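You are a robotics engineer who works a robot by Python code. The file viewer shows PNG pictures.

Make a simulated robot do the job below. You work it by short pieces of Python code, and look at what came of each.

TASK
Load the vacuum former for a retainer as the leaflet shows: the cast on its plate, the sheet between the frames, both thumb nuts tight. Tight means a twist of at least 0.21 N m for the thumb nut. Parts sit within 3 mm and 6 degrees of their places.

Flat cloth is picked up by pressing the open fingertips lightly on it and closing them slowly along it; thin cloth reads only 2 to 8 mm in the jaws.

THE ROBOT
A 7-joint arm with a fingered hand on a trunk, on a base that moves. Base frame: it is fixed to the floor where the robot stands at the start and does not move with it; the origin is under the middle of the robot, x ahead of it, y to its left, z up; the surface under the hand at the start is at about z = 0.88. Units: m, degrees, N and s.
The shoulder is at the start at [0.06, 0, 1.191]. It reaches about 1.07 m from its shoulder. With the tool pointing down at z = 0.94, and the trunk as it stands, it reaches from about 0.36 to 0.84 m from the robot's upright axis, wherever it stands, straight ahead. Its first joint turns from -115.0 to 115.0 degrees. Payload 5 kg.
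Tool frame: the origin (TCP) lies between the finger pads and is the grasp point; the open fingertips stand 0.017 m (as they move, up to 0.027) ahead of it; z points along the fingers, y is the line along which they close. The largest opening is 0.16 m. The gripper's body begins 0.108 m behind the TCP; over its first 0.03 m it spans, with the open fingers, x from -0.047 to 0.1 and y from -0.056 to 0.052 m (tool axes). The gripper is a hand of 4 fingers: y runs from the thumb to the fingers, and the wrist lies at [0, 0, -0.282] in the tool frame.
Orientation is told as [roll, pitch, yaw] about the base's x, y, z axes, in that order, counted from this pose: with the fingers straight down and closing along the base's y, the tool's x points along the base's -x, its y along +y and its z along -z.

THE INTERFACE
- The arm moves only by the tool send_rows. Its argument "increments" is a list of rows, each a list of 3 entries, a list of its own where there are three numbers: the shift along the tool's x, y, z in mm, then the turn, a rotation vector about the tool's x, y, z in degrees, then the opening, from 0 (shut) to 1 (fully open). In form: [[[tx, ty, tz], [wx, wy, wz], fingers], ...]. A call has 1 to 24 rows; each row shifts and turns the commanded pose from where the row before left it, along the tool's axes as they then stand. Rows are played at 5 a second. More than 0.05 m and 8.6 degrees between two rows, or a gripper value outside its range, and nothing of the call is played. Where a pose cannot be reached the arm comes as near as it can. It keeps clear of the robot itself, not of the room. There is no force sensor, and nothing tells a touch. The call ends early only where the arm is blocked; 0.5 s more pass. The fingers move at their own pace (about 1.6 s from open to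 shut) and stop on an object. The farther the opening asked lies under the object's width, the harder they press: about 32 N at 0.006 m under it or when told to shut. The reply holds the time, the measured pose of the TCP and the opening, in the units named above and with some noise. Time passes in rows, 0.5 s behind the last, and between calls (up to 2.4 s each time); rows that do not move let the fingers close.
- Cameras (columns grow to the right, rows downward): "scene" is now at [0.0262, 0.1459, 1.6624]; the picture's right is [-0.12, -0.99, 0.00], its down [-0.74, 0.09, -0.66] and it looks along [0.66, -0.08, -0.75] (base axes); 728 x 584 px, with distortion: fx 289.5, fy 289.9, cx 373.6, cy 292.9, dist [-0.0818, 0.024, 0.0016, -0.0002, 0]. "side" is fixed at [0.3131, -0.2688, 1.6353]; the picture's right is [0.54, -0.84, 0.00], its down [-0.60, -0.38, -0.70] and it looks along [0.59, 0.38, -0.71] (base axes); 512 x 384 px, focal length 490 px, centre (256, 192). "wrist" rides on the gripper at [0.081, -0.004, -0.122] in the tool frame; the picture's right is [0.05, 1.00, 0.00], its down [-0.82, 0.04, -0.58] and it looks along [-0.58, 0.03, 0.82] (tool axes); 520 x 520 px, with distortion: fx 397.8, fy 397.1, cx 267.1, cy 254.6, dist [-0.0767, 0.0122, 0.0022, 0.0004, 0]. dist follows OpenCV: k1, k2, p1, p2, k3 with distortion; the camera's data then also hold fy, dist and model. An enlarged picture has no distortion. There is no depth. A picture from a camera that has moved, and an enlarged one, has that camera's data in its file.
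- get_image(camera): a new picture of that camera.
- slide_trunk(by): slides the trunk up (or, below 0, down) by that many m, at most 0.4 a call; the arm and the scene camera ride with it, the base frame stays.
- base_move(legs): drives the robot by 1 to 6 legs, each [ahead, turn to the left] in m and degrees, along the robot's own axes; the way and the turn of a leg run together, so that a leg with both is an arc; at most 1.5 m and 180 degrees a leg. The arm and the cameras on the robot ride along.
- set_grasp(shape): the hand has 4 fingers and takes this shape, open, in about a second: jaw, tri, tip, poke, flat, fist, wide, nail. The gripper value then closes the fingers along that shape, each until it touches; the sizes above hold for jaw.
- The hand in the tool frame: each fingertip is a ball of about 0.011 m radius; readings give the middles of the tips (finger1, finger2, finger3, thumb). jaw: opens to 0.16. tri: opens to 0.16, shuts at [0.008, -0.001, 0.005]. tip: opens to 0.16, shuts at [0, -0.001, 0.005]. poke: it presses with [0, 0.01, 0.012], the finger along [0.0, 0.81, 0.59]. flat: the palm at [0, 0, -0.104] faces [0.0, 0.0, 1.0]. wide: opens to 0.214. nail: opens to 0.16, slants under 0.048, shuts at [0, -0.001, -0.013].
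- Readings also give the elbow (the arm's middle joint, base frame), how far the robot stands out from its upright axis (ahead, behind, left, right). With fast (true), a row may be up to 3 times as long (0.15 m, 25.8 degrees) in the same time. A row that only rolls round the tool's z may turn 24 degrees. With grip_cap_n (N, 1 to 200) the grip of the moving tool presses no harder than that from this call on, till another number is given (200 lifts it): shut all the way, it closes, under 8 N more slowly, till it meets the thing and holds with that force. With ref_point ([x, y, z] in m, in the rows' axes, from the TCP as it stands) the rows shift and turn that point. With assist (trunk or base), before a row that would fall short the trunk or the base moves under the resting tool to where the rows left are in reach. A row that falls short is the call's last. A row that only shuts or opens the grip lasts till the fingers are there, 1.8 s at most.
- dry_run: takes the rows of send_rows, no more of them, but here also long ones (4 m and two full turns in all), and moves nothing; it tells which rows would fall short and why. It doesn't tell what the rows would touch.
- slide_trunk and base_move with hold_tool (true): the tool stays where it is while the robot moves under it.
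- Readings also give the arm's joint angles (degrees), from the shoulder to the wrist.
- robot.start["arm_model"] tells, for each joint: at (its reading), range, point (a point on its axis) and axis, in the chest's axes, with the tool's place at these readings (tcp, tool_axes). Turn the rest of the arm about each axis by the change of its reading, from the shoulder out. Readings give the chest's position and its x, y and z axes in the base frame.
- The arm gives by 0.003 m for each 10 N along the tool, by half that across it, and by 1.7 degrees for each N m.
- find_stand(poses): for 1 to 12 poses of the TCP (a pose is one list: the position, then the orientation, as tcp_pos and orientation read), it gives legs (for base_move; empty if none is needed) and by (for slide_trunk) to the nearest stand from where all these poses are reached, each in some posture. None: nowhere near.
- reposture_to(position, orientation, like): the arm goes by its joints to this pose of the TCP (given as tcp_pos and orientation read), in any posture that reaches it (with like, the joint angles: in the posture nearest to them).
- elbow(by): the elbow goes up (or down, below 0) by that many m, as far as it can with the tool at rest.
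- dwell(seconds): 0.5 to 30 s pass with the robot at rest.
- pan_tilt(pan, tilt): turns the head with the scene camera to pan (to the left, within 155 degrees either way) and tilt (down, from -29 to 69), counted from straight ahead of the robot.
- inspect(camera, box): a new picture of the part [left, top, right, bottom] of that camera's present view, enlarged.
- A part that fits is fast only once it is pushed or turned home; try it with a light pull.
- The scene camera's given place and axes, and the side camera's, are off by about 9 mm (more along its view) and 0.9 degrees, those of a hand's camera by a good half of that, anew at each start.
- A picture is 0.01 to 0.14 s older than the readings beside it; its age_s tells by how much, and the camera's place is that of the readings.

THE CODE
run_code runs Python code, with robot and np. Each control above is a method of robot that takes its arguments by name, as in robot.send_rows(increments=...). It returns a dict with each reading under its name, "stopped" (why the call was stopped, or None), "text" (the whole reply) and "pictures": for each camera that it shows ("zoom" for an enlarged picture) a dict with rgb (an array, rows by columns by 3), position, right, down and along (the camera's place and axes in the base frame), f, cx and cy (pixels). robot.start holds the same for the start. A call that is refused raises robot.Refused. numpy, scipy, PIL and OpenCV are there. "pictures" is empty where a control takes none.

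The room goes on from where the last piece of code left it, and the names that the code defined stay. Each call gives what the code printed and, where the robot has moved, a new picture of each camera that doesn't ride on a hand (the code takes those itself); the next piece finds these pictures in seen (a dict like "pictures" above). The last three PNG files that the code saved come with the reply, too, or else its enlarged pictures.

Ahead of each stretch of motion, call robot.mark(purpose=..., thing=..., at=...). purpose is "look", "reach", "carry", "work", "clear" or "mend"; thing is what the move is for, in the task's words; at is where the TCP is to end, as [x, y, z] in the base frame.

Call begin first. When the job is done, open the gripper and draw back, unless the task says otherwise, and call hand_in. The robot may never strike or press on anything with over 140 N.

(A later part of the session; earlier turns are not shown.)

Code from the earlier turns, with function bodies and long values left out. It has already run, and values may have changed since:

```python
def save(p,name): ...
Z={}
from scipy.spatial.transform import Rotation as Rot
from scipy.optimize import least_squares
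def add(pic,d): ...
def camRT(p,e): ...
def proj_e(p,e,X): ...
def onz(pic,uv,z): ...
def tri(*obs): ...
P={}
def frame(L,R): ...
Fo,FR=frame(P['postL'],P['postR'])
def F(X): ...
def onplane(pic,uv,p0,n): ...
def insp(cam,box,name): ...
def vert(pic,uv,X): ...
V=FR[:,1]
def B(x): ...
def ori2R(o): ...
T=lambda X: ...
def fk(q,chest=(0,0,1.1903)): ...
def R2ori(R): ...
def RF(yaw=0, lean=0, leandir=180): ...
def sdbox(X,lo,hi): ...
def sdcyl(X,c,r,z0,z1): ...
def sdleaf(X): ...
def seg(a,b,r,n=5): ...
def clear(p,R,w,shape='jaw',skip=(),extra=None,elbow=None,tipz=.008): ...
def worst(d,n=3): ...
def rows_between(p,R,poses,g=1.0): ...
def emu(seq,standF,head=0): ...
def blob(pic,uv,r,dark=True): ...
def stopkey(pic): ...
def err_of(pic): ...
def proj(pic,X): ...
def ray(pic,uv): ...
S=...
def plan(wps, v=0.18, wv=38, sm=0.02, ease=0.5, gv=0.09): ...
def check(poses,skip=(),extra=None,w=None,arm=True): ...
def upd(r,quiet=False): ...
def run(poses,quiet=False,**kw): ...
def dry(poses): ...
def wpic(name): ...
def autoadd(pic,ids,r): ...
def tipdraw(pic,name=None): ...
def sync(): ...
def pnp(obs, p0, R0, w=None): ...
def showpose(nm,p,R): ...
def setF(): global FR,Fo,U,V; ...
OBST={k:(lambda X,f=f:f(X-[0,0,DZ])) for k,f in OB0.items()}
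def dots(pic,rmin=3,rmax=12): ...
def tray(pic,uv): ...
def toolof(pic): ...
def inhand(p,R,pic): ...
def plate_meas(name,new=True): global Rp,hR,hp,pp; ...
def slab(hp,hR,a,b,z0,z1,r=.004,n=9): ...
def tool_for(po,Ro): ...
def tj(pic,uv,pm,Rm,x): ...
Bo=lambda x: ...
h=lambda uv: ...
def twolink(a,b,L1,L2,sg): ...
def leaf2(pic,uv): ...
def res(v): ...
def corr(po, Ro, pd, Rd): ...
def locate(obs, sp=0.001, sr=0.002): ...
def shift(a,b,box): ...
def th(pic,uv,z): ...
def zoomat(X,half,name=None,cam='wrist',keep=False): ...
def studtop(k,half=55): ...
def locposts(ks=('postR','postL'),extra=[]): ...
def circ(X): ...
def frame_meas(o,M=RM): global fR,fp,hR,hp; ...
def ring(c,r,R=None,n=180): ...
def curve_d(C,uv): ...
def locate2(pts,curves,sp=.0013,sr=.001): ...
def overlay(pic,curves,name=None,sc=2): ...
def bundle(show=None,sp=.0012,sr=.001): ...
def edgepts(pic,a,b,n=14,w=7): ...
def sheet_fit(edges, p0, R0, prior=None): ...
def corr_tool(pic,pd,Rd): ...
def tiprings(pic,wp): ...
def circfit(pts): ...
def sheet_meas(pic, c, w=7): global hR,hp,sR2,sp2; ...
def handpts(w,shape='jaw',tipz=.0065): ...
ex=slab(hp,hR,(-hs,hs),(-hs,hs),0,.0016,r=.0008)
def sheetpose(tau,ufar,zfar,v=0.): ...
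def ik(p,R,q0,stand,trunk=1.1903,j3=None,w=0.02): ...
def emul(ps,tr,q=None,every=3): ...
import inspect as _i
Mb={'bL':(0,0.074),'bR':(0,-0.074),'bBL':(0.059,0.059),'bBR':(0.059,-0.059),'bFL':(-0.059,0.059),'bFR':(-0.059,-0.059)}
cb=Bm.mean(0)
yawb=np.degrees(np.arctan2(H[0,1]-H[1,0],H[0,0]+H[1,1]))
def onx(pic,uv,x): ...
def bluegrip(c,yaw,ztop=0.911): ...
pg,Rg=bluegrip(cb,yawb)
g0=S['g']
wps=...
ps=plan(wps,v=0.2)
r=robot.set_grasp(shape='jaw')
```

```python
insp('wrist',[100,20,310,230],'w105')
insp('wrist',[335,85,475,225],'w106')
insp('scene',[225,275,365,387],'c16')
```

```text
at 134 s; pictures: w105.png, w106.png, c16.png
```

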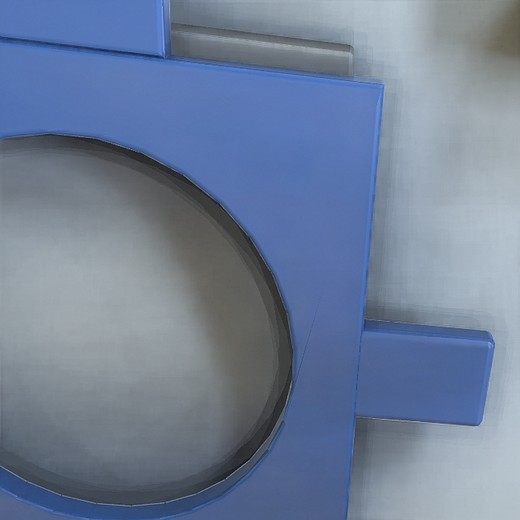

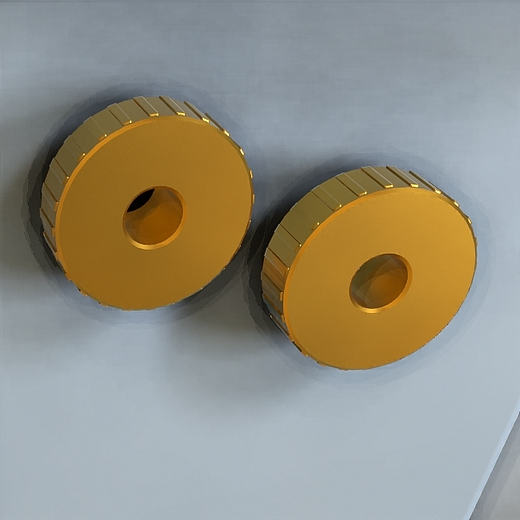

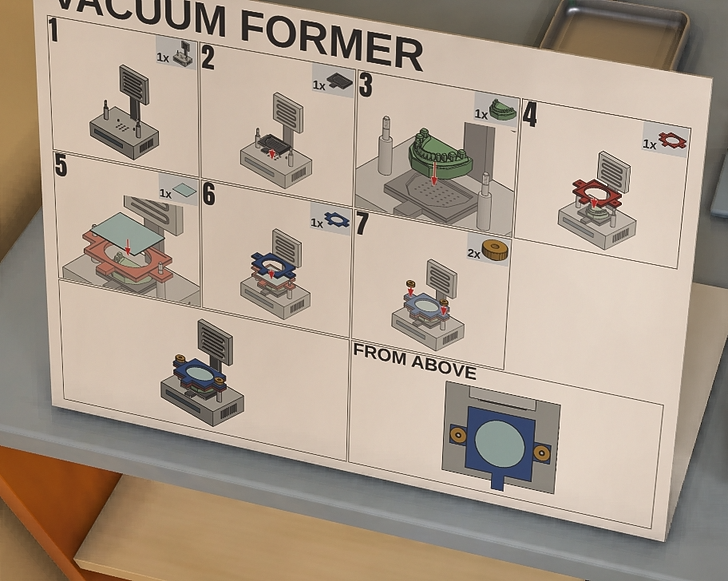

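```python
insp('wrist',[90,130,310,350],'w107')
insp('side',[72,228,200,340],'s40')
insp('scene',[232,300,332,380],'c17')
```

```text
at 134 s; pictures: w107.png, s40.png, c17.png
```

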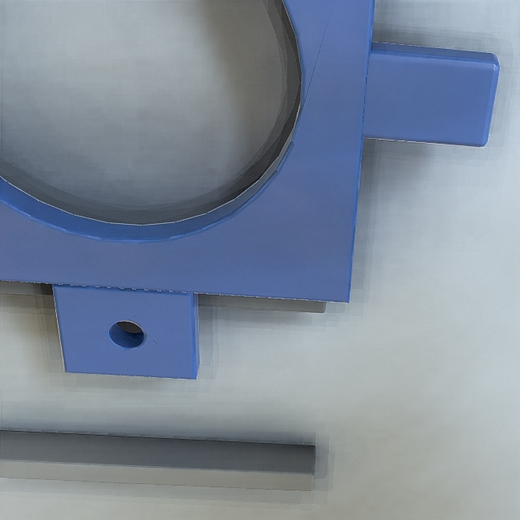

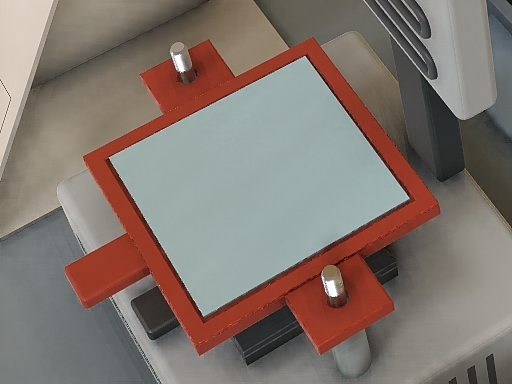

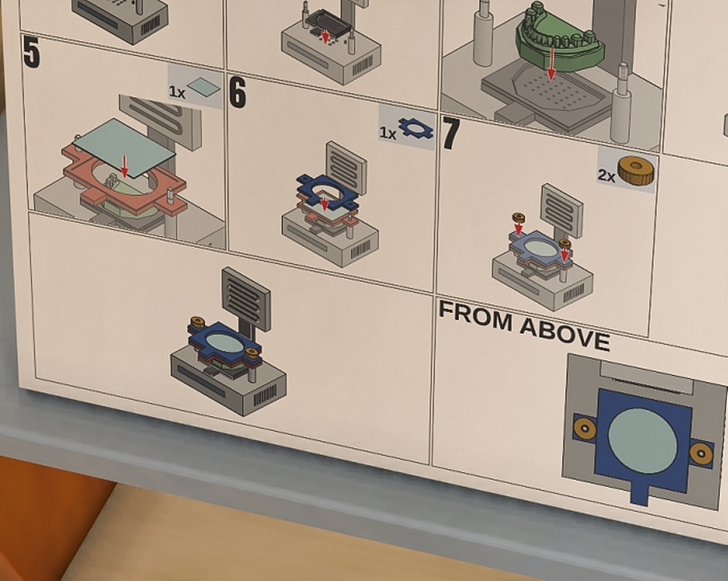

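```python
obs={'bFR':('w105',(383.5,83.5)),'tabR':('w105',(494.5,341)),'tabL':('w105',(484,425)),'bFL':('w107',(349,302)),'bL':('w107',(126.5,333.5)),'eLB':('w107',(64.5,372.5)),'eLF':('w107',(195,379))}
Mb.update({'tabR':(-0.0895,-0.011),'tabL':(-0.0895,0.011),'eLB':(0.0165,0.089),'eLF':(-0.0165,0.089)})
Pw={k:F(onz(p,uv,0.911)) for k,(p,uv) in obs.items()}
for k in Pw: print(k,np.round(Pw[k],4))
def fit2(Pw,ks):
    A=np.array([Mb[k] for k in ks]); Bm=np.array([Pw[k][:2] for k in ks]); a0=A.mean(0); b0=Bm.mean(0)
    H=(A-a0).T@(Bm-b0); y=np.arctan2(H[0,1]-H[1,0],H[0,0]+H[1,1]); R=np.array([[np.cos(y),-np.sin(y)],[np.sin(y),np.cos(y)]])
    sc=np.sum(((A-a0)@R.T)*(Bm-b0))/np.sum((A-a0)**2)
    c=b0-R@a0; print('res',np.round((A@R.T+c-Bm)*1000,1).tolist(),'scale',round(sc,4)); return c,np.degrees(y)
print(fit2(Pw,['bFR','tabR','tabL','bFL','bL']))
print('tri bFL',F(tri(('w107',(349,302)),('s38',(42,184)))[0] if isinstance(tri(('w107',(349,302)),('s38',(42,184))),tuple) else tri(('w107',(349,302)),('s38',(42,184)))))
for n,uv,us in (('nutF',(153.5,217.5),(324,135)),('nutN',(380.5,283.5),(168,213))):
    print(n,np.round(F(onz('w106',uv,0.9061)),4)); t=tri(('w106',uv),('s39',us)); print(F(t[0] if isinstance(t,tuple) else t))
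a,Ra=toolof('w105'); print(F(a),F(S['pm']))
```

```text
bFR [ 0.3048 -0.1793  0.911 ]
tabR [ 0.2732 -0.1319  0.911 ]
tabL [ 0.2714 -0.1113  0.911 ]
bFL [ 0.2998 -0.061   0.911 ]
bL [ 0.3585 -0.0433  0.911 ]
eLB [ 0.3757 -0.0274  0.911 ]
eLF [ 0.34   -0.0291  0.911 ]
res [[0.4, 0.3], [-0.6, -0.5], [0.2, 0.8], [0.2, -0.2], [-0.2, -0.3]] scale 1.0021
(array([ 0.3615, -0.1175]), np.float64(2.542150323978735))
tri bFL [ 0.2996 -0.0599  0.9088]
nutF [ 0.2329 -0.1436  0.9061]
[ 0.2324 -0.143   0.905 ]
nutN [ 0.1938 -0.1384  0.9061]
[ 0.1933 -0.138   0.9054]
[ 0.2956 -0.1217  0.9896] [ 0.295  -0.1216  0.9884]
at 134 s; pictures: none, as the robot has not moved
```

```python
pg,Rg=bluegrip(np.array([0.3615,-0.1175]),2.5,0.9108)
pc_,Rc_=corr_tool('w105',pg,Rg); print(F(pc_))
gb=0.054/0.16
ps=plan([(pc_+np.array([0,0,0.034]),Rc_,gb),(pc_,Rc_,gb)],v=0.05,gv=0.085)
for p,R,g in ps: print(np.round(F(p),4),round(g*0.16,3))
run(ps)
wpic('w108')
```

```text
[ 0.2942 -0.1222  0.9112]
[ 0.2942 -0.1218  0.9871] 0.158
[ 0.2942 -0.1218  0.9837] 0.149
[ 0.2942 -0.1219  0.9779] 0.135
[ 0.2942 -0.1219  0.9714] 0.119
[ 0.2942 -0.122   0.9648] 0.103
[ 0.2942 -0.1221  0.9583] 0.086
[ 0.2942 -0.1221  0.9521] 0.071
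[ 0.2942 -0.1222  0.9447] 0.06
[ 0.2942 -0.1222  0.9362] 0.054
[ 0.2942 -0.1222  0.9268] 0.054
[ 0.2942 -0.1222  0.9181] 0.054
[ 0.2942 -0.1222  0.9129] 0.054
[ 0.2942 -0.1222  0.9112] 0.054
t 136.9 stopped None F [ 0.2961 -0.1227  0.9102] ori [3.0, -0.3, 74.4] w 0.0548 q [-2.2, 78.6, -49.7, 52.9, -102.9, -83.3, 0.7] tr 1.2719
  meas-cmd mm [ 1.9 -0.5 -1. ] deg [ 0.06  0.13 -0.  ] tips [[0.0291, 0.0362, 0.0063], [0.0005, 0.0369, 0.0057], [-0.0306, 0.0367, 0.0058], [0.0001, -0.04, 0.0038]]
at 137 s; pictures: scene, side, w108.png
```

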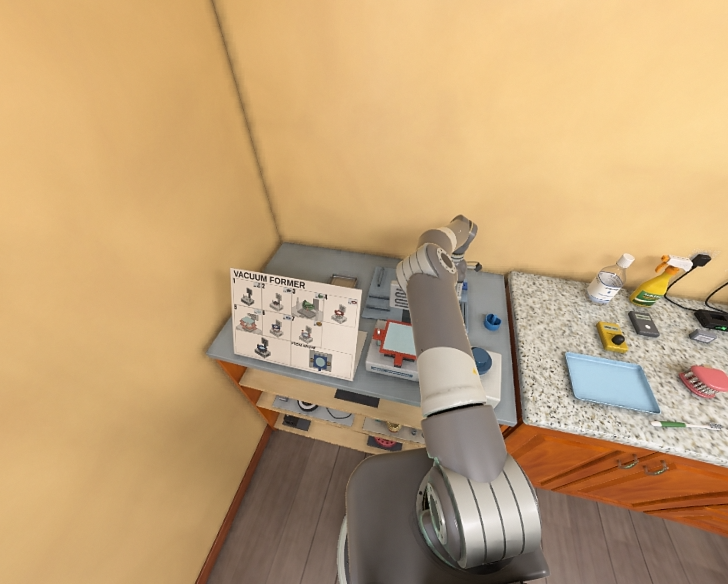

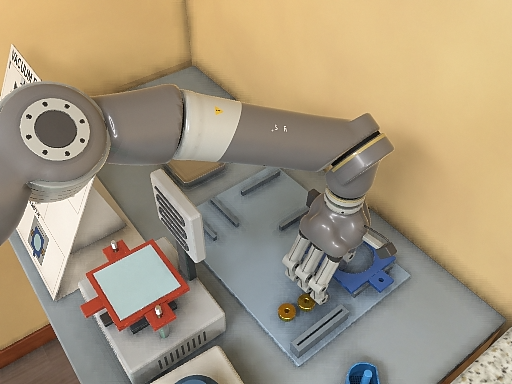

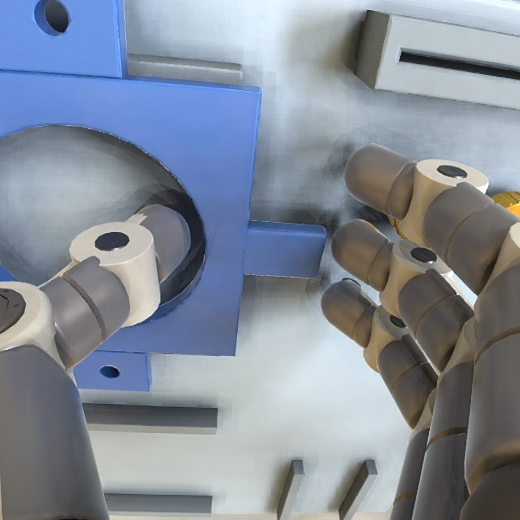

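```python
BM={'rFR':np.array([-0.059,-0.059,0.]),'rFL':np.array([-0.059,0.059,0.]),'rBR':np.array([0.059,-0.059,0.]),'rBL':np.array([0.059,0.059,0.]),'rR':np.array([0,-0.074,0.]),'rL':np.array([0,0.074,0.]),
 'tabR':np.array([-0.0895,-0.011,0.]),'tabL':np.array([-0.0895,0.011,0.]),'eLF':np.array([-0.018,0.089,0.]),'eLB':np.array([0.018,0.089,0.]),'eRF':np.array([-0.018,-0.089,0.]),'eRB':np.array([0.018,-0.089,0.])}
insp('wrist',[0,0,130,130],'w109'); insp('wrist',[215,70,345,290],'w110'); insp('wrist',[85,270,255,440],'w111')
```

```text
at 137 s; pictures: w109.png, w110.png, w111.png
```

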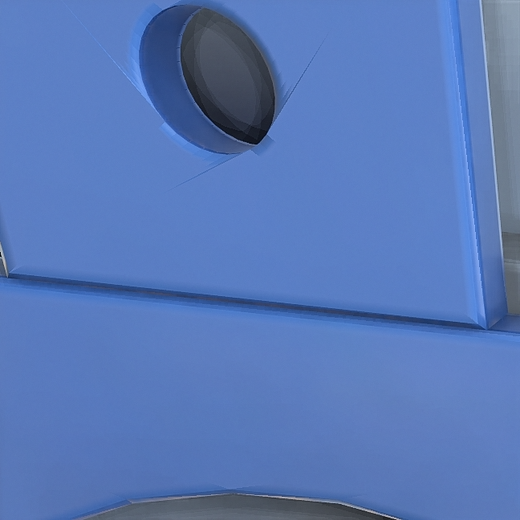

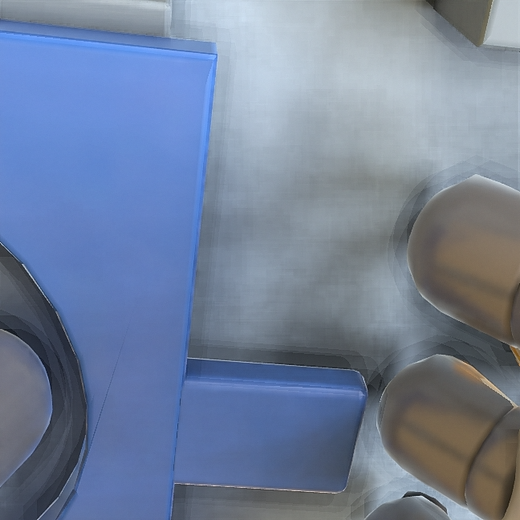

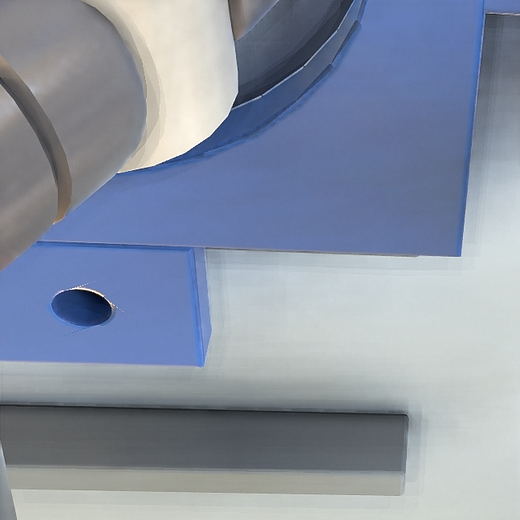

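```python
hp=np.array([0,-0.066,0.002]); hR=Rg.T@(FR)
o=[('w109','rR',(207.5,79)),('w110','rFR',(217,54)),('w110','tabL',(347.5,491)),('w111','rFL',(462,256)),('w111','rL',(82,307.5)),('w111','eLF',(202,366))]
frame_meas(o,BM)
print(F(toolof('w109')[0]))
```

```text
pnp rms 1.15 sd mm [0.09 0.06 0.21] deg [0.17 0.25 0.06]
frame [ 0.3616 -0.1166  0.9117] [ 0.09 -0.96  2.29] in hand [ 0.0012 -0.0651 -0.0027] [-0.23 -4.06 -3.16]
  tip [-0.1    -0.0335 -0.002 ]
  tip [-0.1023 -0.005  -0.0011]
  tip [-0.1038  0.0261 -0.0011]
  tip [-0.0255 -0.0003 -0.0047]
[ 0.2966 -0.1217  0.9125]
at 137 s; pictures: none, as the robot has not moved
```

```python
Rn=Rot.from_rotvec(np.radians(1.2)*(-V)).as_matrix()@S['Rc']
print(np.round(FR.T@Rn,3))
pn=S['pc']+np.array([0,0,-0.0003])
run([(pn,Rn,S['g']),(pn,Rn,0.0),(pn,Rn,0.0),(pn,Rn,0.0)],grip_cap_n=25)
wpic('w112')
```

```text
[[ 0.094 -0.995 -0.029]
 [-0.996 -0.094 -0.001]
 [-0.002  0.029 -1.   ]]
t 138.6 stopped None F [ 0.296  -0.1236  0.9107] ori [1.7, -0.1, 74.5] w 0.0352 q [-3.6, 77.9, -50.3, 55.8, -102.7, -80.6, -1.6] tr 1.2719
  meas-cmd mm [ 1.8 -1.4 -0.2] deg [-0.02  0.02  0.09] tips [[0.03, 0.0215, 0.0059], [0.0002, 0.0331, 0.0058], [-0.0306, 0.0179, 0.0058], [-0.0003, -0.034, 0.0045]]
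at 139 s; pictures: scene, side, w112.png
```

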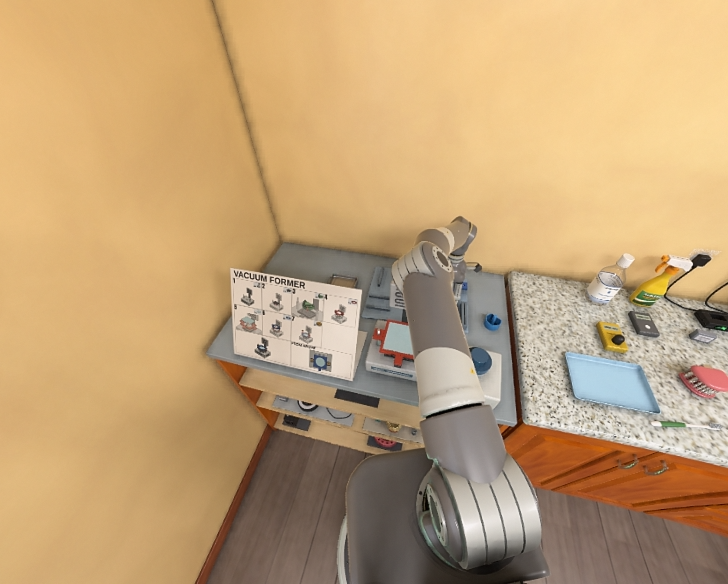

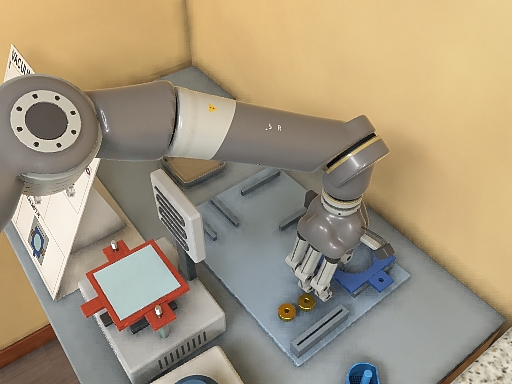

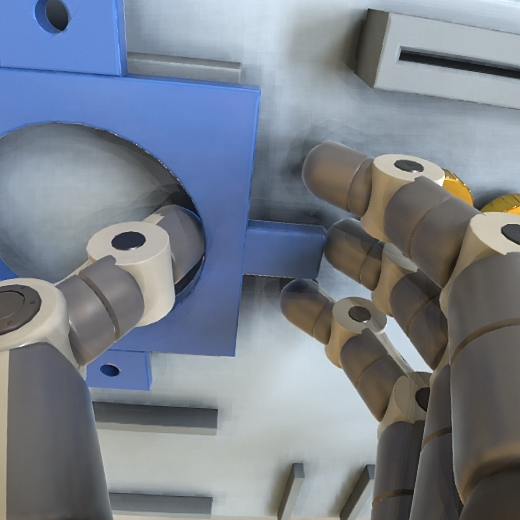

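```python
r=robot.get_image(camera='wrist'); print(r.get('time'),r.get('fingertips'),r.get('grip_width'))
wpic('w113')
```

```text
None None None
at 139 s; pictures: w113.png
```

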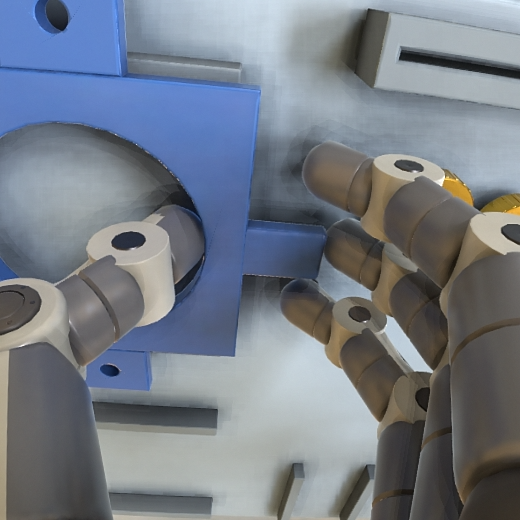

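```python
run([(pn,Rn,0.0)]*4)
wpic('w114')
```

```text
t 139.9 stopped None F [ 0.2961 -0.1237  0.9102] ori [1.7, 0.0, 74.5] w 0.0256 q [-3.6, 77.9, -50.3, 55.8, -102.7, -80.6, -1.6] tr 1.2719
  meas-cmd mm [ 1.9 -1.5 -0.7] deg [-0.12  0.01  0.09] tips [[0.0302, 0.0053, 0.004], [0.0002, 0.0331, 0.0058], [-0.0306, 0.0033, 0.0053], [0.0004, -0.0302, 0.0026]]
at 140 s; pictures: scene, side, w114.png
```

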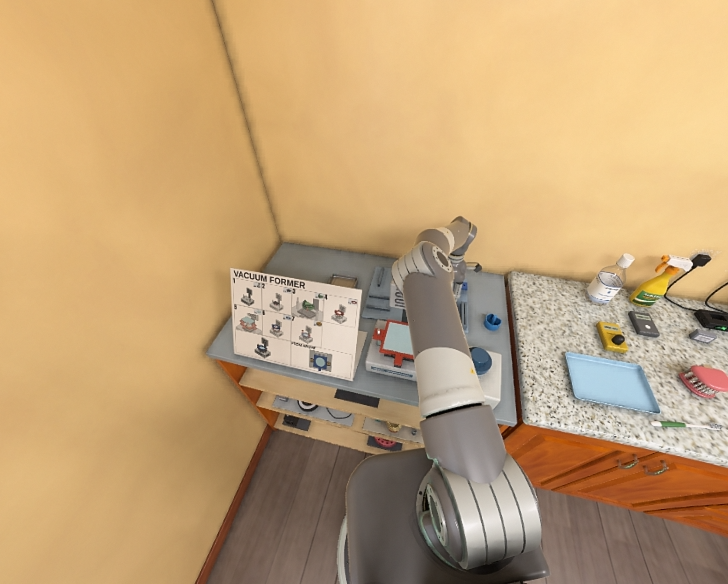

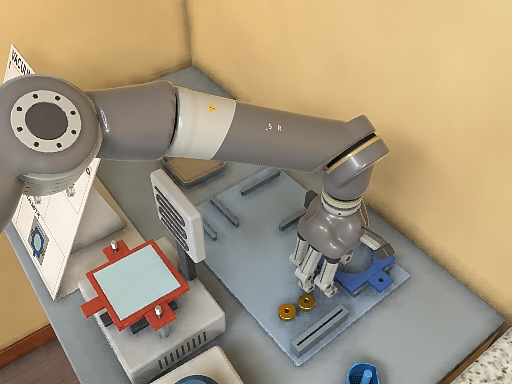

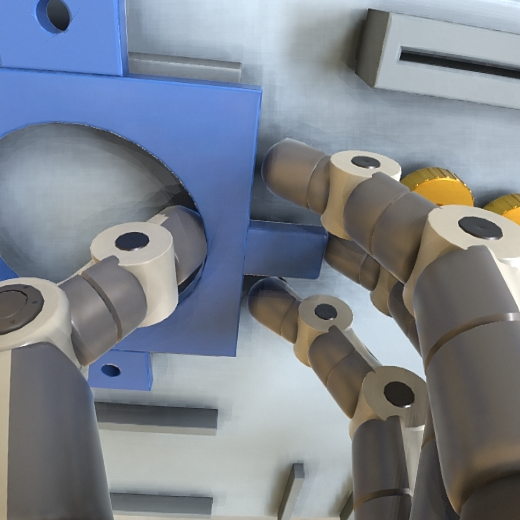

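```python
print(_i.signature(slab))
def Rz(d): return Rot.from_euler('z',d,degrees=True).as_matrix()
a,Ra=toolof('w114')
fp0=B([0.3609,-0.1168,0.911]); fR0=FR@Rz(2.4)
hp=Ra.T@(fp0-a); hR=Ra.T@fR0; print(hp,hR)
ex=np.vstack([slab(hp,hR,0.059,0.059,-0.007,0.0),slab(hp,hR,0.018,0.089,-0.007,0.0)]); print(ex.shape, ex[:2])
dofs=S['pc']-a   # commanded minus camera-based here
def fr2tool(x,yaw=0,d=None):
    p,R=tool_for(B(x),FR@Rz(yaw)); return (p+(dofs if d is None else d),R,0.0)
dF=FR@np.array([0.0005,0.0005,-0.0005])
wl=[(S['pc']+np.array([0,0,0.035]),S['Rc'],0.0)]
wc=[fr2tool([0.28,-0.172,1.045],2),fr2tool([0.11,-0.19,1.085],1),fr2tool([-0.032,-0.172,1.082],0,dF),fr2tool([-0.028,-0.04,1.058],0,dF),fr2tool([0.0,0.0,1.0355],0,dF)]
ps=plan(wl+wc,v=0.15)
check(ps,skip=['sheet','red','blue','cast','plate'],extra=ex,w=0.03)
for p,R,g in ps: print(np.round(F(p),3),end=' ')
```

```text
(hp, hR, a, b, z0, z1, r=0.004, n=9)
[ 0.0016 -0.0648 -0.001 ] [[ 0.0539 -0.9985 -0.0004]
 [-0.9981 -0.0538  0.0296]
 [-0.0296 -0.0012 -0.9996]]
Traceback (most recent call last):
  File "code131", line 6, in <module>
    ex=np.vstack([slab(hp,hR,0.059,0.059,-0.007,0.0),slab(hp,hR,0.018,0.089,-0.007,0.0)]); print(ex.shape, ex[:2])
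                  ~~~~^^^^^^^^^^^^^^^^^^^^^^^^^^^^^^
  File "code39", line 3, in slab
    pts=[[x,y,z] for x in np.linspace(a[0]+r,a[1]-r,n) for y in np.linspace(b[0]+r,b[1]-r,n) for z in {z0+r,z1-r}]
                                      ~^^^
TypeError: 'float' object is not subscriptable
at 140 s; pictures: none, as the robot has not moved
```

```python
def blue_ex(): return np.vstack([slab(hp,hR,(-0.059,0.059),(-0.059,0.059),-0.0075,0.0005),slab(hp,hR,(-0.018,0.018),(-0.089,0.089),-0.0075,0.0005)])
ex=blue_ex(); print(ex.shape, ex[:2])
dofs=S['pc']-a
def fr2tool(x,yaw=0,d=None):
    p,R=tool_for(B(x),FR@Rz(yaw)); return (p+(dofs if d is None else d),R,0.0)
dF=FR@np.array([0.0,0.0005,-0.0005])
wl=[(S['pc']+np.array([0,0,0.035]),S['Rc'],0.0)]
wc=[fr2tool([0.28,-0.172,1.045],2),fr2tool([0.11,-0.19,1.085],1),fr2tool([-0.032,-0.172,1.082],0,dF),fr2tool([-0.028,-0.04,1.058],0,dF),fr2tool([0.0,0.0,1.0355],0,dF)]
ps=plan(wl+wc,v=0.15)
check(ps,skip=['sheet','red','blue','cast','plate'],extra=ex,w=0.03)
for p,R,g in ps: print(np.round(F(p),3),end=' ')
```

```text
(324, 4) [[ 0.0536 -0.007   0.0042  0.004 ]
 [ 0.0536 -0.007   0.0042  0.004 ]]
26 rows; clear cup:-1 table:7 postR:8 postL:8 holder:11 | ik err 0.0 [ -65.   44.  -74.  131. -106.  -63.  -12.]
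[ 0.294 -0.122  0.915] [ 0.293 -0.123  0.93 ] [ 0.285 -0.128  0.952] [ 0.271 -0.138  0.975] [ 0.254 -0.149  0.995] [ 0.237 -0.161  1.017] [ 0.218 -0.171  1.035] [ 0.194 -0.178  1.048] [ 0.168 -0.181  1.056] [ 0.139 -0.184  1.063] [ 0.111 -0.187  1.069] [ 0.082 -0.19   1.076] [ 0.054 -0.192  1.081] [ 0.026 -0.191  1.084] [-0.003 -0.187  1.084] [-0.032 -0.183  1.084] [-0.061 -0.179  1.083] [-0.083 -0.169  1.082] [-0.095 -0.15   1.078] [-0.095 -0.123  1.073] [-0.094 -0.094  1.068] [-0.093 -0.066  1.063] [-0.087 -0.039  1.055] [-0.076 -0.018  1.045] [-0.067 -0.005  1.038] [-0.065 -0.001  1.036]
at 140 s; pictures: none, as the robot has not moved
```

```python
for p,R,g in ps[:12]:
    c=clear(p,R,0.03,'jaw',skip=['sheet','red','blue','cast','plate'],extra=ex); c2=clear(p,R,0.03,'jaw',skip=['sheet','red','blue','cast','plate'])
    print(np.round(F(p),3),round(c['cup'],3),round(c2['cup'],3),round(c['holder'],3))
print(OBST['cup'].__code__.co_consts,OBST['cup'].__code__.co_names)
insp('side',[320,324,400,384],'s41')
insp('scene',[460,295,530,351],'c18')
```

```text
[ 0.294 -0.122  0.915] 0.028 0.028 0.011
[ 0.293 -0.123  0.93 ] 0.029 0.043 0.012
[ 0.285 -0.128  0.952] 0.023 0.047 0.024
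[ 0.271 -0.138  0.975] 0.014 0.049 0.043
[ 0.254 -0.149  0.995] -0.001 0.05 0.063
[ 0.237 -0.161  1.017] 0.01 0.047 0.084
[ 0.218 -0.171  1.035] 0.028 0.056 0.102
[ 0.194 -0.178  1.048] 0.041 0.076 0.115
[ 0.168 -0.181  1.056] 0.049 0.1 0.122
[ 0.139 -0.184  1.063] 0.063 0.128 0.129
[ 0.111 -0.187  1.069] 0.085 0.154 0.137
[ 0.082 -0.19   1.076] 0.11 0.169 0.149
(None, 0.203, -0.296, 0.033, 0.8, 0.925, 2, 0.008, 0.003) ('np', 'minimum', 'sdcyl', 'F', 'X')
at 140 s; pictures: s41.png, c18.png
```

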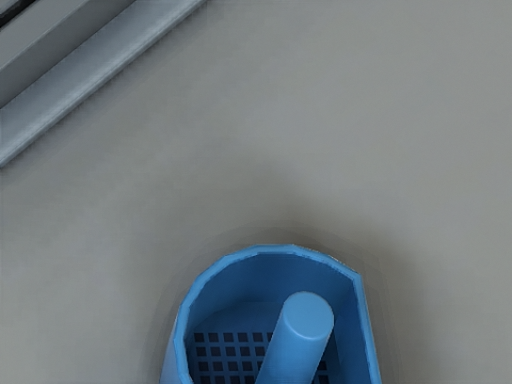

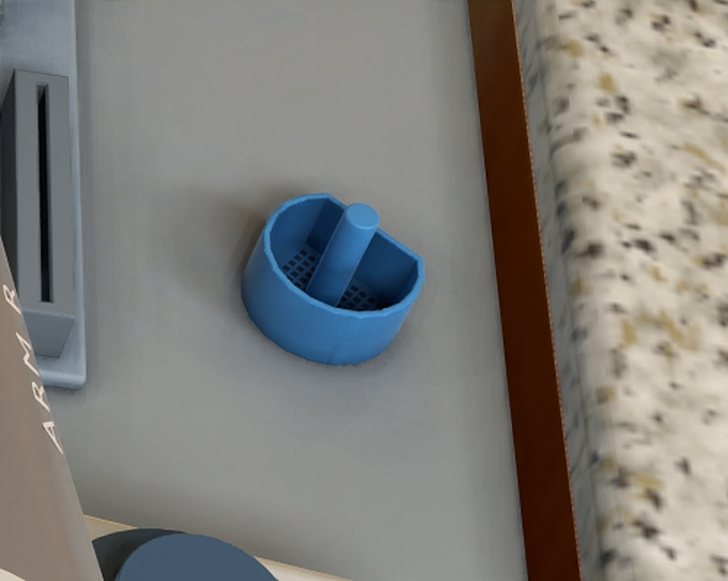

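```python
OBST['cup']=lambda Y: sdcyl(Y,(0.203,-0.296),0.034,0.8,0.94)
OBST['holder']=lambda Y: sdbox(Y,(0.155,-0.212,0.8),(0.277,-0.186,0.914))
OBST.pop('sheet')
check(ps,skip=['red','blue','cast','plate'],extra=ex,w=0.03)
robot.mark(purpose="carry",thing="blue frame",at=[float(x) for x in wc[-1][0]])
run(plan(wl,v=0.08))
wpic('w115')
```

```text
26 rows; clear table:7 postR:8 postL:8 heater:17 holder:20 | ik err 0.0 [ -65.   44.  -74.  131. -106.  -63.  -12.]
t 141.3 stopped None F [ 0.2962 -0.1225  0.945 ] ori [1.8, 0.0, 74.5] w 0.0243 q [-4.0, 74.8, -50.8, 56.7, -103.3, -83.4, -0.4] tr 1.2719
  meas-cmd mm [ 2.  -0.3 -0.9] deg [-0.13  0.11  0.09] tips [[0.0298, 0.0049, 0.0037], [0.0002, 0.0331, 0.0058], [-0.0308, 0.0018, 0.0047], [-0.0005, -0.0301, 0.0028]]
at 141 s; pictures: scene, side, w115.png
```

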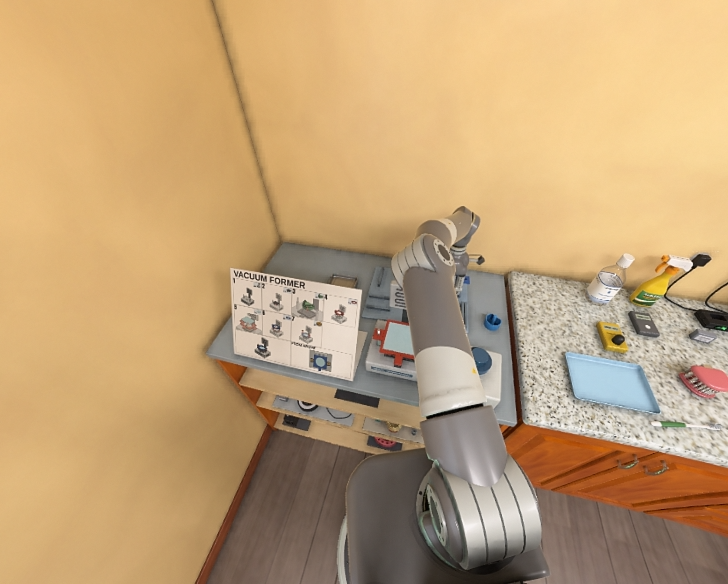

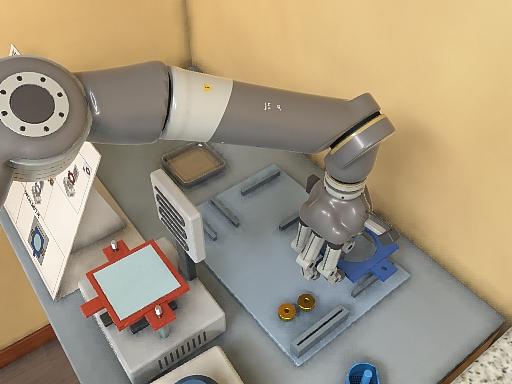

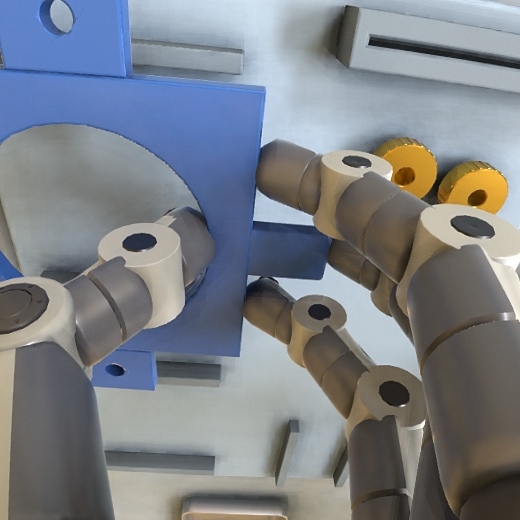

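```python
hp=hp+np.array([0,0.0013,0]); ex=blue_ex()
wc=[fr2tool([0.28,-0.172,1.045],2),fr2tool([0.11,-0.19,1.085],1),fr2tool([-0.032,-0.172,1.082],0,dF),fr2tool([-0.028,-0.04,1.058],0,dF),fr2tool([0.0,0.0,1.0355],0,dF)]
ps=plan(wc,v=0.16)
check(ps,skip=['red','blue','cast','plate'],extra=ex,w=0.03)
run(ps)
wpic('w116')
```

```text
23 rows; clear postR:8 postL:8 heater:17 column:22 coil:27 | ik err 0.0 [ -65.   45.  -74.  131. -106.  -63.  -12.]
t 146.2 stopped None F [-0.063  -0.0028  1.0351] ori [1.6, 0.0, 72.3] w 0.0238 q [-64.8, 44.0, -74.0, 130.6, -106.2, -62.9, -12.6] tr 1.2718
  meas-cmd mm [ 0.5 -1.5 -0.8] deg [-0.02 -0.1   0.2 ] tips [[0.0307, 0.0041, 0.0046], [0.0002, 0.0331, 0.0058], [-0.0308, 0.0018, 0.0047], [-0.0005, -0.0301, 0.0028]]
at 146 s; pictures: scene, side, w116.png
```

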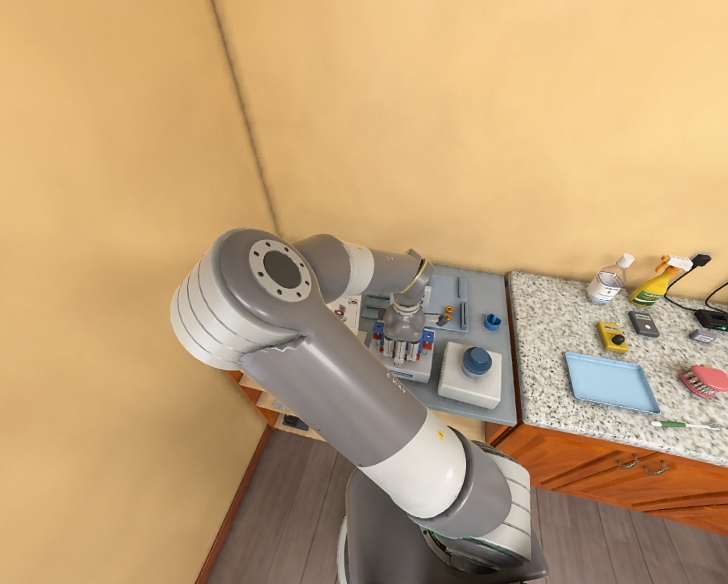

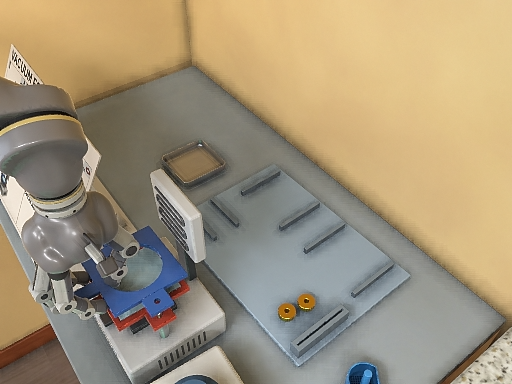

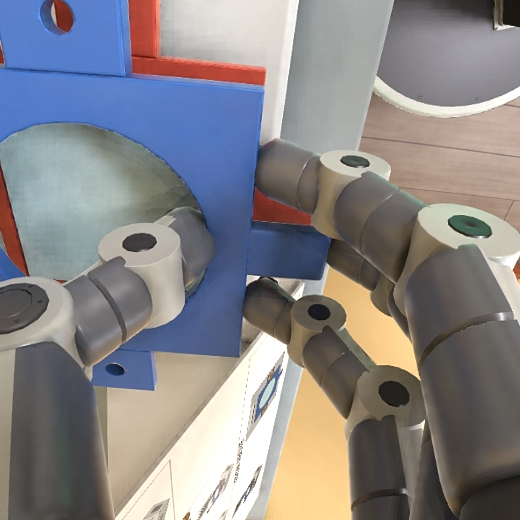

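```python
insp('wrist',[0,0,170,170],'w117'); insp('wrist',[170,30,340,290],'w118'); insp('wrist',[85,270,255,440],'w119')
```

```text
at 146 s; pictures: w117.png, w118.png, w119.png
```

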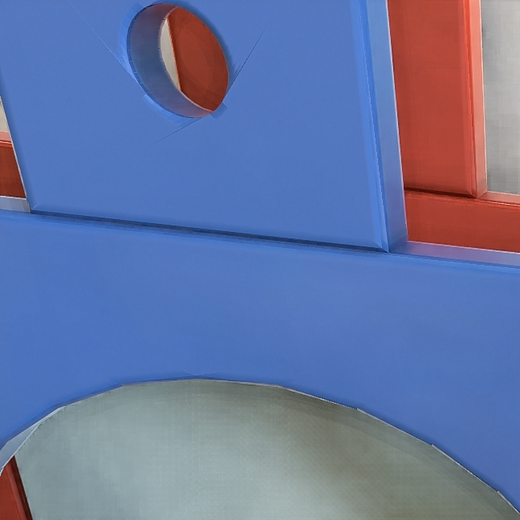

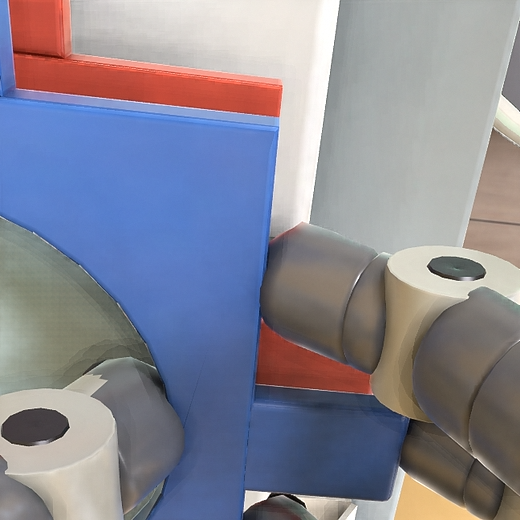

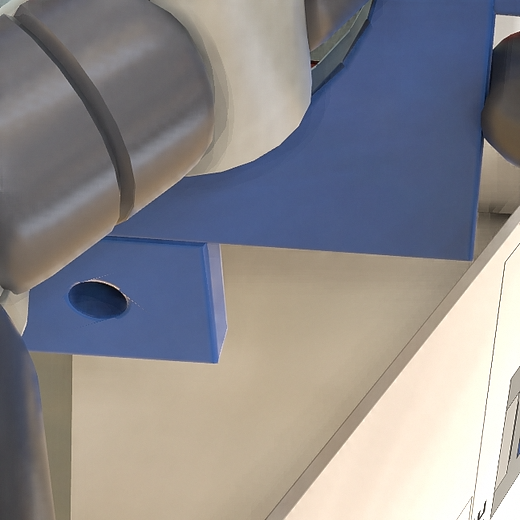

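```python
insp('side',[110,270,196,334],'s42'); insp('side',[104,220,200,292],'s43')
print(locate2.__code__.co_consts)
```

```text
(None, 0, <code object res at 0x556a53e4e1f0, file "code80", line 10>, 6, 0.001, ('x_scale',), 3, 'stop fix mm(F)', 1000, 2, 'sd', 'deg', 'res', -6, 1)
at 146 s; pictures: s42.png, s43.png
```

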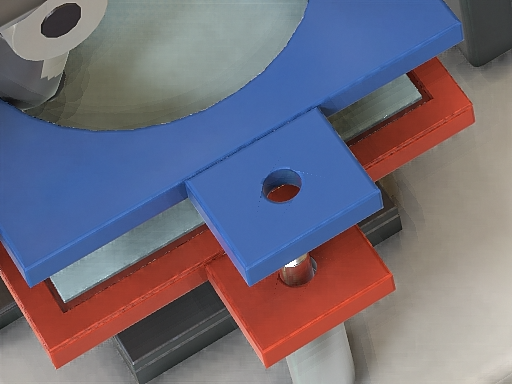

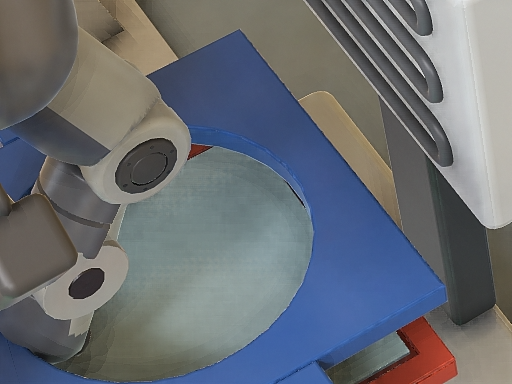

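```python
print(proj('s40',P['postL']),proj('s40',P['postR']))
ro={'rFR':('s42',(55,349)),'rBR':('s42',(472,105)),'eRF':('s42',(266,349)),'eRB':('s42',(393,273)),'rFL':('s40',(83,157)),'rBL':('s40',(313,37)),'rFR2':('s40',(197,343)),'rBR2':('s40',(439,205))}
for k,(p,uv) in ro.items(): print('red',k,np.round(F(onz(p,uv,0.9992 if k[0]=='r' else 0.998)),4))
print('red wrist',F(onz('w118',(280.5,87),0.9992)),F(onz('w117',(477,196),0.998)))
BM.update({'xRF':np.array([-0.018,-0.059,0]),'xRB':np.array([0.018,-0.059,0])})
ow=[('w117','rR',(178.5,60)),('w118','rFR',(278,126)),('w119','rFL',(473,261)),('w119','rL',(98.5,299.5)),('w119','eLF',(219,363)),('w118','tabL',(389,500))]
frame_meas(ow,BM)
os_=[('s42','rR',(281.5,185.5)),('s42','eRF',(249,261)),('s42','eRB',(381,192)),('s42','rFR',(27,263)),('s42','rBR',(461,24)),('s43','rBL',(240,30)),('s43','rBR',(446,288))]
for p,k,uv in os_: print(k,np.round(F(onz(p,uv,1.0355))-BM[k],4))
```

```text
[[177.6986  46.8122]] [[330.2072 271.3073]]
red rFR [-0.0569 -0.0589  0.9992]
red rBR [ 0.0594 -0.0588  0.9992]
red eRF [-0.0159 -0.0882  0.998 ]
red eRB [ 0.019  -0.0884  0.998 ]
red rFL [-0.0583  0.0586  0.9992]
red rBL [0.0594 0.0591 0.9992]
red rFR2 [-0.0572 -0.058   0.9992]
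red rBR2 [ 0.0591 -0.0595  0.9992]
red wrist [-0.0576 -0.0593  0.9992] [-0.0168 -0.0597  0.998 ]
 pnp rms 1.61 sd mm [0.1  0.08 0.23] deg [0.19 0.28 0.07]
frame [ 0.0016 -0.0003  1.0354] [0.41 0.9  0.99] in hand [ 0.0011 -0.064  -0.0002] [ 0.34 -0.82 -2.43]
  tip [-0.0669 -0.0325 -0.0037]
  tip [-0.0972 -0.0033 -0.0046]
  tip [-0.0672  0.029  -0.0042]
  tip [-0.034   0.0001 -0.0026]
rR [ 0.0018 -0.0001  1.0355]
eRF [0.0041 0.0015 1.0355]
eRB [ 0.0019 -0.0006  1.0355]
rFR [0.0034 0.0015 1.0355]
rBR [ 0.0007 -0.0005  1.0355]
rBL [-0.0011 -0.0016  1.0355]
rBR [ 0.0008 -0.001   1.0355]
at 146 s; pictures: none, as the robot has not moved
```

```python
def joint(ow,os_,ref,p0,R0,sideoff=np.array([-0.0003,0.0001,0])):
    def res(x):
        R=Rot.from_rotvec(x[3:6]).as_matrix()@R0; p=p0+x[:3]; d=x[6:9]; out=[]; sc=x[9]
        def M(k):
            m=BM[k].copy()
            if k not in('rR','rL'): m[:2]-=np.sign(m[:2])*sc
            return m
        for pic,k,uv in ow: out+=list((np.ravel(proj(pic,p+R@M(k)-d))-uv)/Z[pic]['f']/0.0012)
        for pic,k,uv in os_: out+=list((np.ravel(proj(pic,p+R@M(k)-FR@sideoff))-uv)/Z[pic]['f']/0.0005)
        for pic,X_,uv in ref: out+=list((np.ravel(proj(pic,X_-d))-uv)/Z[pic]['f']/0.002)
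        out+=list(d/0.001)+[sc/0.0007]
        return np.array(out)
    s=least_squares(res,np.zeros(10),x_scale=0.001); x=s.x
    sd=np.sqrt(np.diag(np.linalg.inv(s.jac.T@s.jac)))
    R=Rot.from_rotvec(x[3:6]).as_matrix()@R0; p=p0+x[:3]
    print('frame',np.round(F(p),4),np.round(Rot.from_matrix(FR.T@R).as_rotvec(degrees=True),2),'d',np.round(FR.T@x[6:9]*1000,2),'sc',round(x[9]*1000,2),'rms',np.sqrt(np.mean(s.fun**2)),'sd',np.round(sd[:3]*1000,2),np.round(np.degrees(sd[3:6]),2))
    print('holes',np.round(F(p+R@BM['rL']),4),np.round(F(p+R@BM['rR']),4))
    return p,R,x[6:9]
ref=[('w118',B([-0.0574,-0.0584,0.9992]),(280.5,87)),('w117',B([-0.0163,-0.059,0.998]),(477,196))]
bp,bR_,dw=joint(ow,os_,ref,B([0,0,1.0355]),FR.copy())
```

```text
frame [0.0012 0.0003 1.035 ] [0.4  1.8  1.02] d [-0.09  0.89 -0.3 ] sc 0.54 rms 1.8080936201962958 sd [0.19 0.21 0.44] [0.15 0.18 0.06]
holes [-0.0001  0.0743  1.0356] [ 0.0026 -0.0737  1.0345]
at 146 s; pictures: none, as the robot has not moved
```

```python
bRm=FR@Rot.from_rotvec([0.4,1.45,1.0],degrees=True).as_matrix()
pA,RA=corr(bp,bRm,B([0,0,1.0305]),FR)
pB,RB=corr(bp,bRm,B([0,0,1.0235]),FR)
print(F(pA),F(S['pc']))
ps=plan([(pA,RA,0.0),(pB,RB,0.0)],v=0.015)
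for p,R,g in ps: print(np.round(F(p),4))
run(ps)
insp('side',[110,270,196,334],'s44'); insp('wrist',[0,0,170,170],'w120'); insp('wrist',[85,270,255,440],'w121')
```

```text
[-0.0648 -0.0005  1.0297] [-0.0635 -0.0013  1.0359]
[-0.0636 -0.0012  1.0355]
[-0.0638 -0.0011  1.0342]
[-0.0642 -0.0008  1.0321]
[-0.0646 -0.0006  1.0295]
[-0.0647 -0.0005  1.0268]
[-0.0648 -0.0005  1.0246]
[-0.0648 -0.0005  1.0232]
[-0.0648 -0.0005  1.0227]
t 147.9 stopped None F [-0.0633 -0.002   1.0223] ori [0.4, 0.4, 71.6] w 0.0238 q [-65.2, 45.0, -72.7, 131.9, -104.3, -59.8, -14.1] tr 1.2717
  meas-cmd mm [ 1.4 -1.6 -0.4] deg [0.04 0.13 0.5 ] tips [[0.0307, 0.0041, 0.0046], [0.0002, 0.0331, 0.0058], [-0.0308, 0.0018, 0.0047], [-0.0005, -0.0301, 0.0028]]
at 148 s; pictures: scene, side, s44.png, w120.png, w121.png
```

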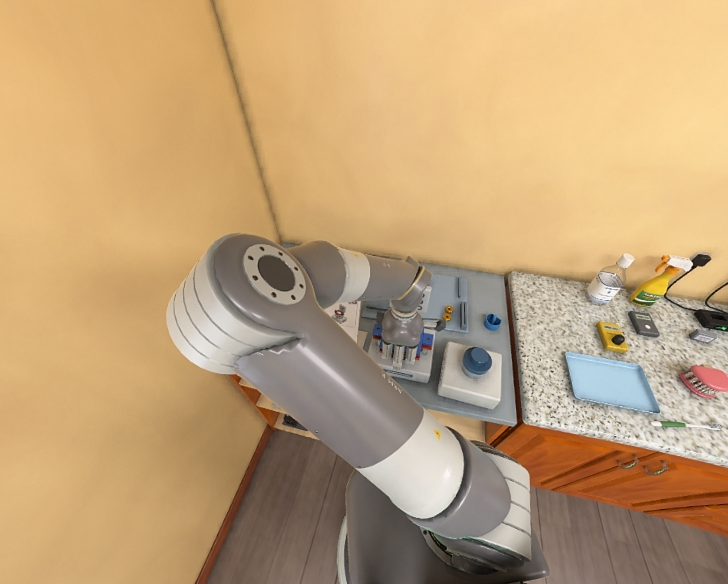

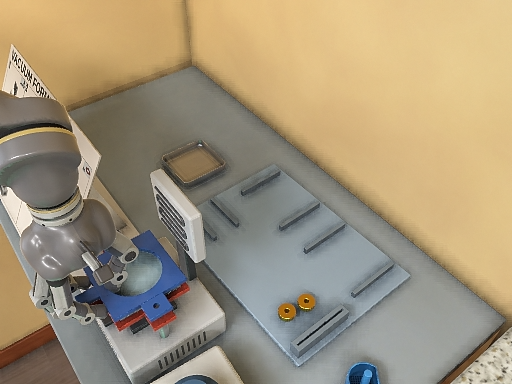

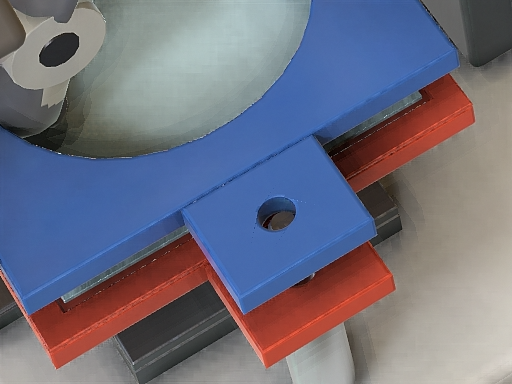

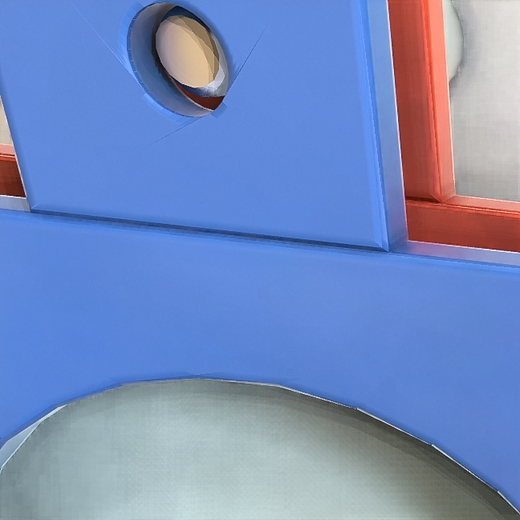

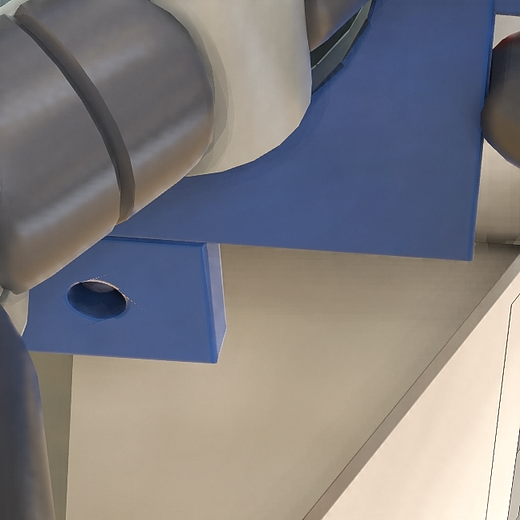

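```python
pC=S['pc']+np.array([0,0,-0.007]); RC=S['Rc']
ps=plan([(pC,RC,0.0)],v=0.02)
run(ps)
robot.mark(purpose="clear",thing="blue frame",at=[float(x) for x in pC+np.array([0,0,0.05])])
go=0.058/0.16
run([(pC,RC,go),(pC,RC,go)])
wpic('w122'); insp('side',[72,228,200,340],'s45')
```

```text
t 149.1 stopped None F [-0.063  -0.0026  1.0153] ori [0.3, 0.4, 71.6] w 0.0238 q [-64.3, 45.5, -71.5, 132.0, -103.4, -59.1, -15.0] tr 1.2717
  meas-cmd mm [ 1.7 -2.1 -0.4] deg [0.04 0.03 0.5 ] tips [[0.0307, 0.0041, 0.0046], [0.0002, 0.0331, 0.0058], [-0.0308, 0.0018, 0.0047], [-0.0005, -0.0301, 0.0028]]
t 150.8 stopped None F [-0.0635 -0.0018  1.0159] ori [-0.3, 0.3, 71.6] w 0.0717 q [-64.9, 45.4, -71.8, 132.3, -103.2, -58.5, -15.4] tr 1.2718
  meas-cmd mm [ 1.2 -1.3  0.2] deg [ 0.17 -0.56  0.51] tips [[0.0302, 0.0391, 0.0064], [0.0002, 0.0394, 0.0062], [-0.0299, 0.0385, 0.0056], [-0.0002, -0.0558, 0.0035]]
at 152 s; pictures: scene, side, w122.png, s45.png
```

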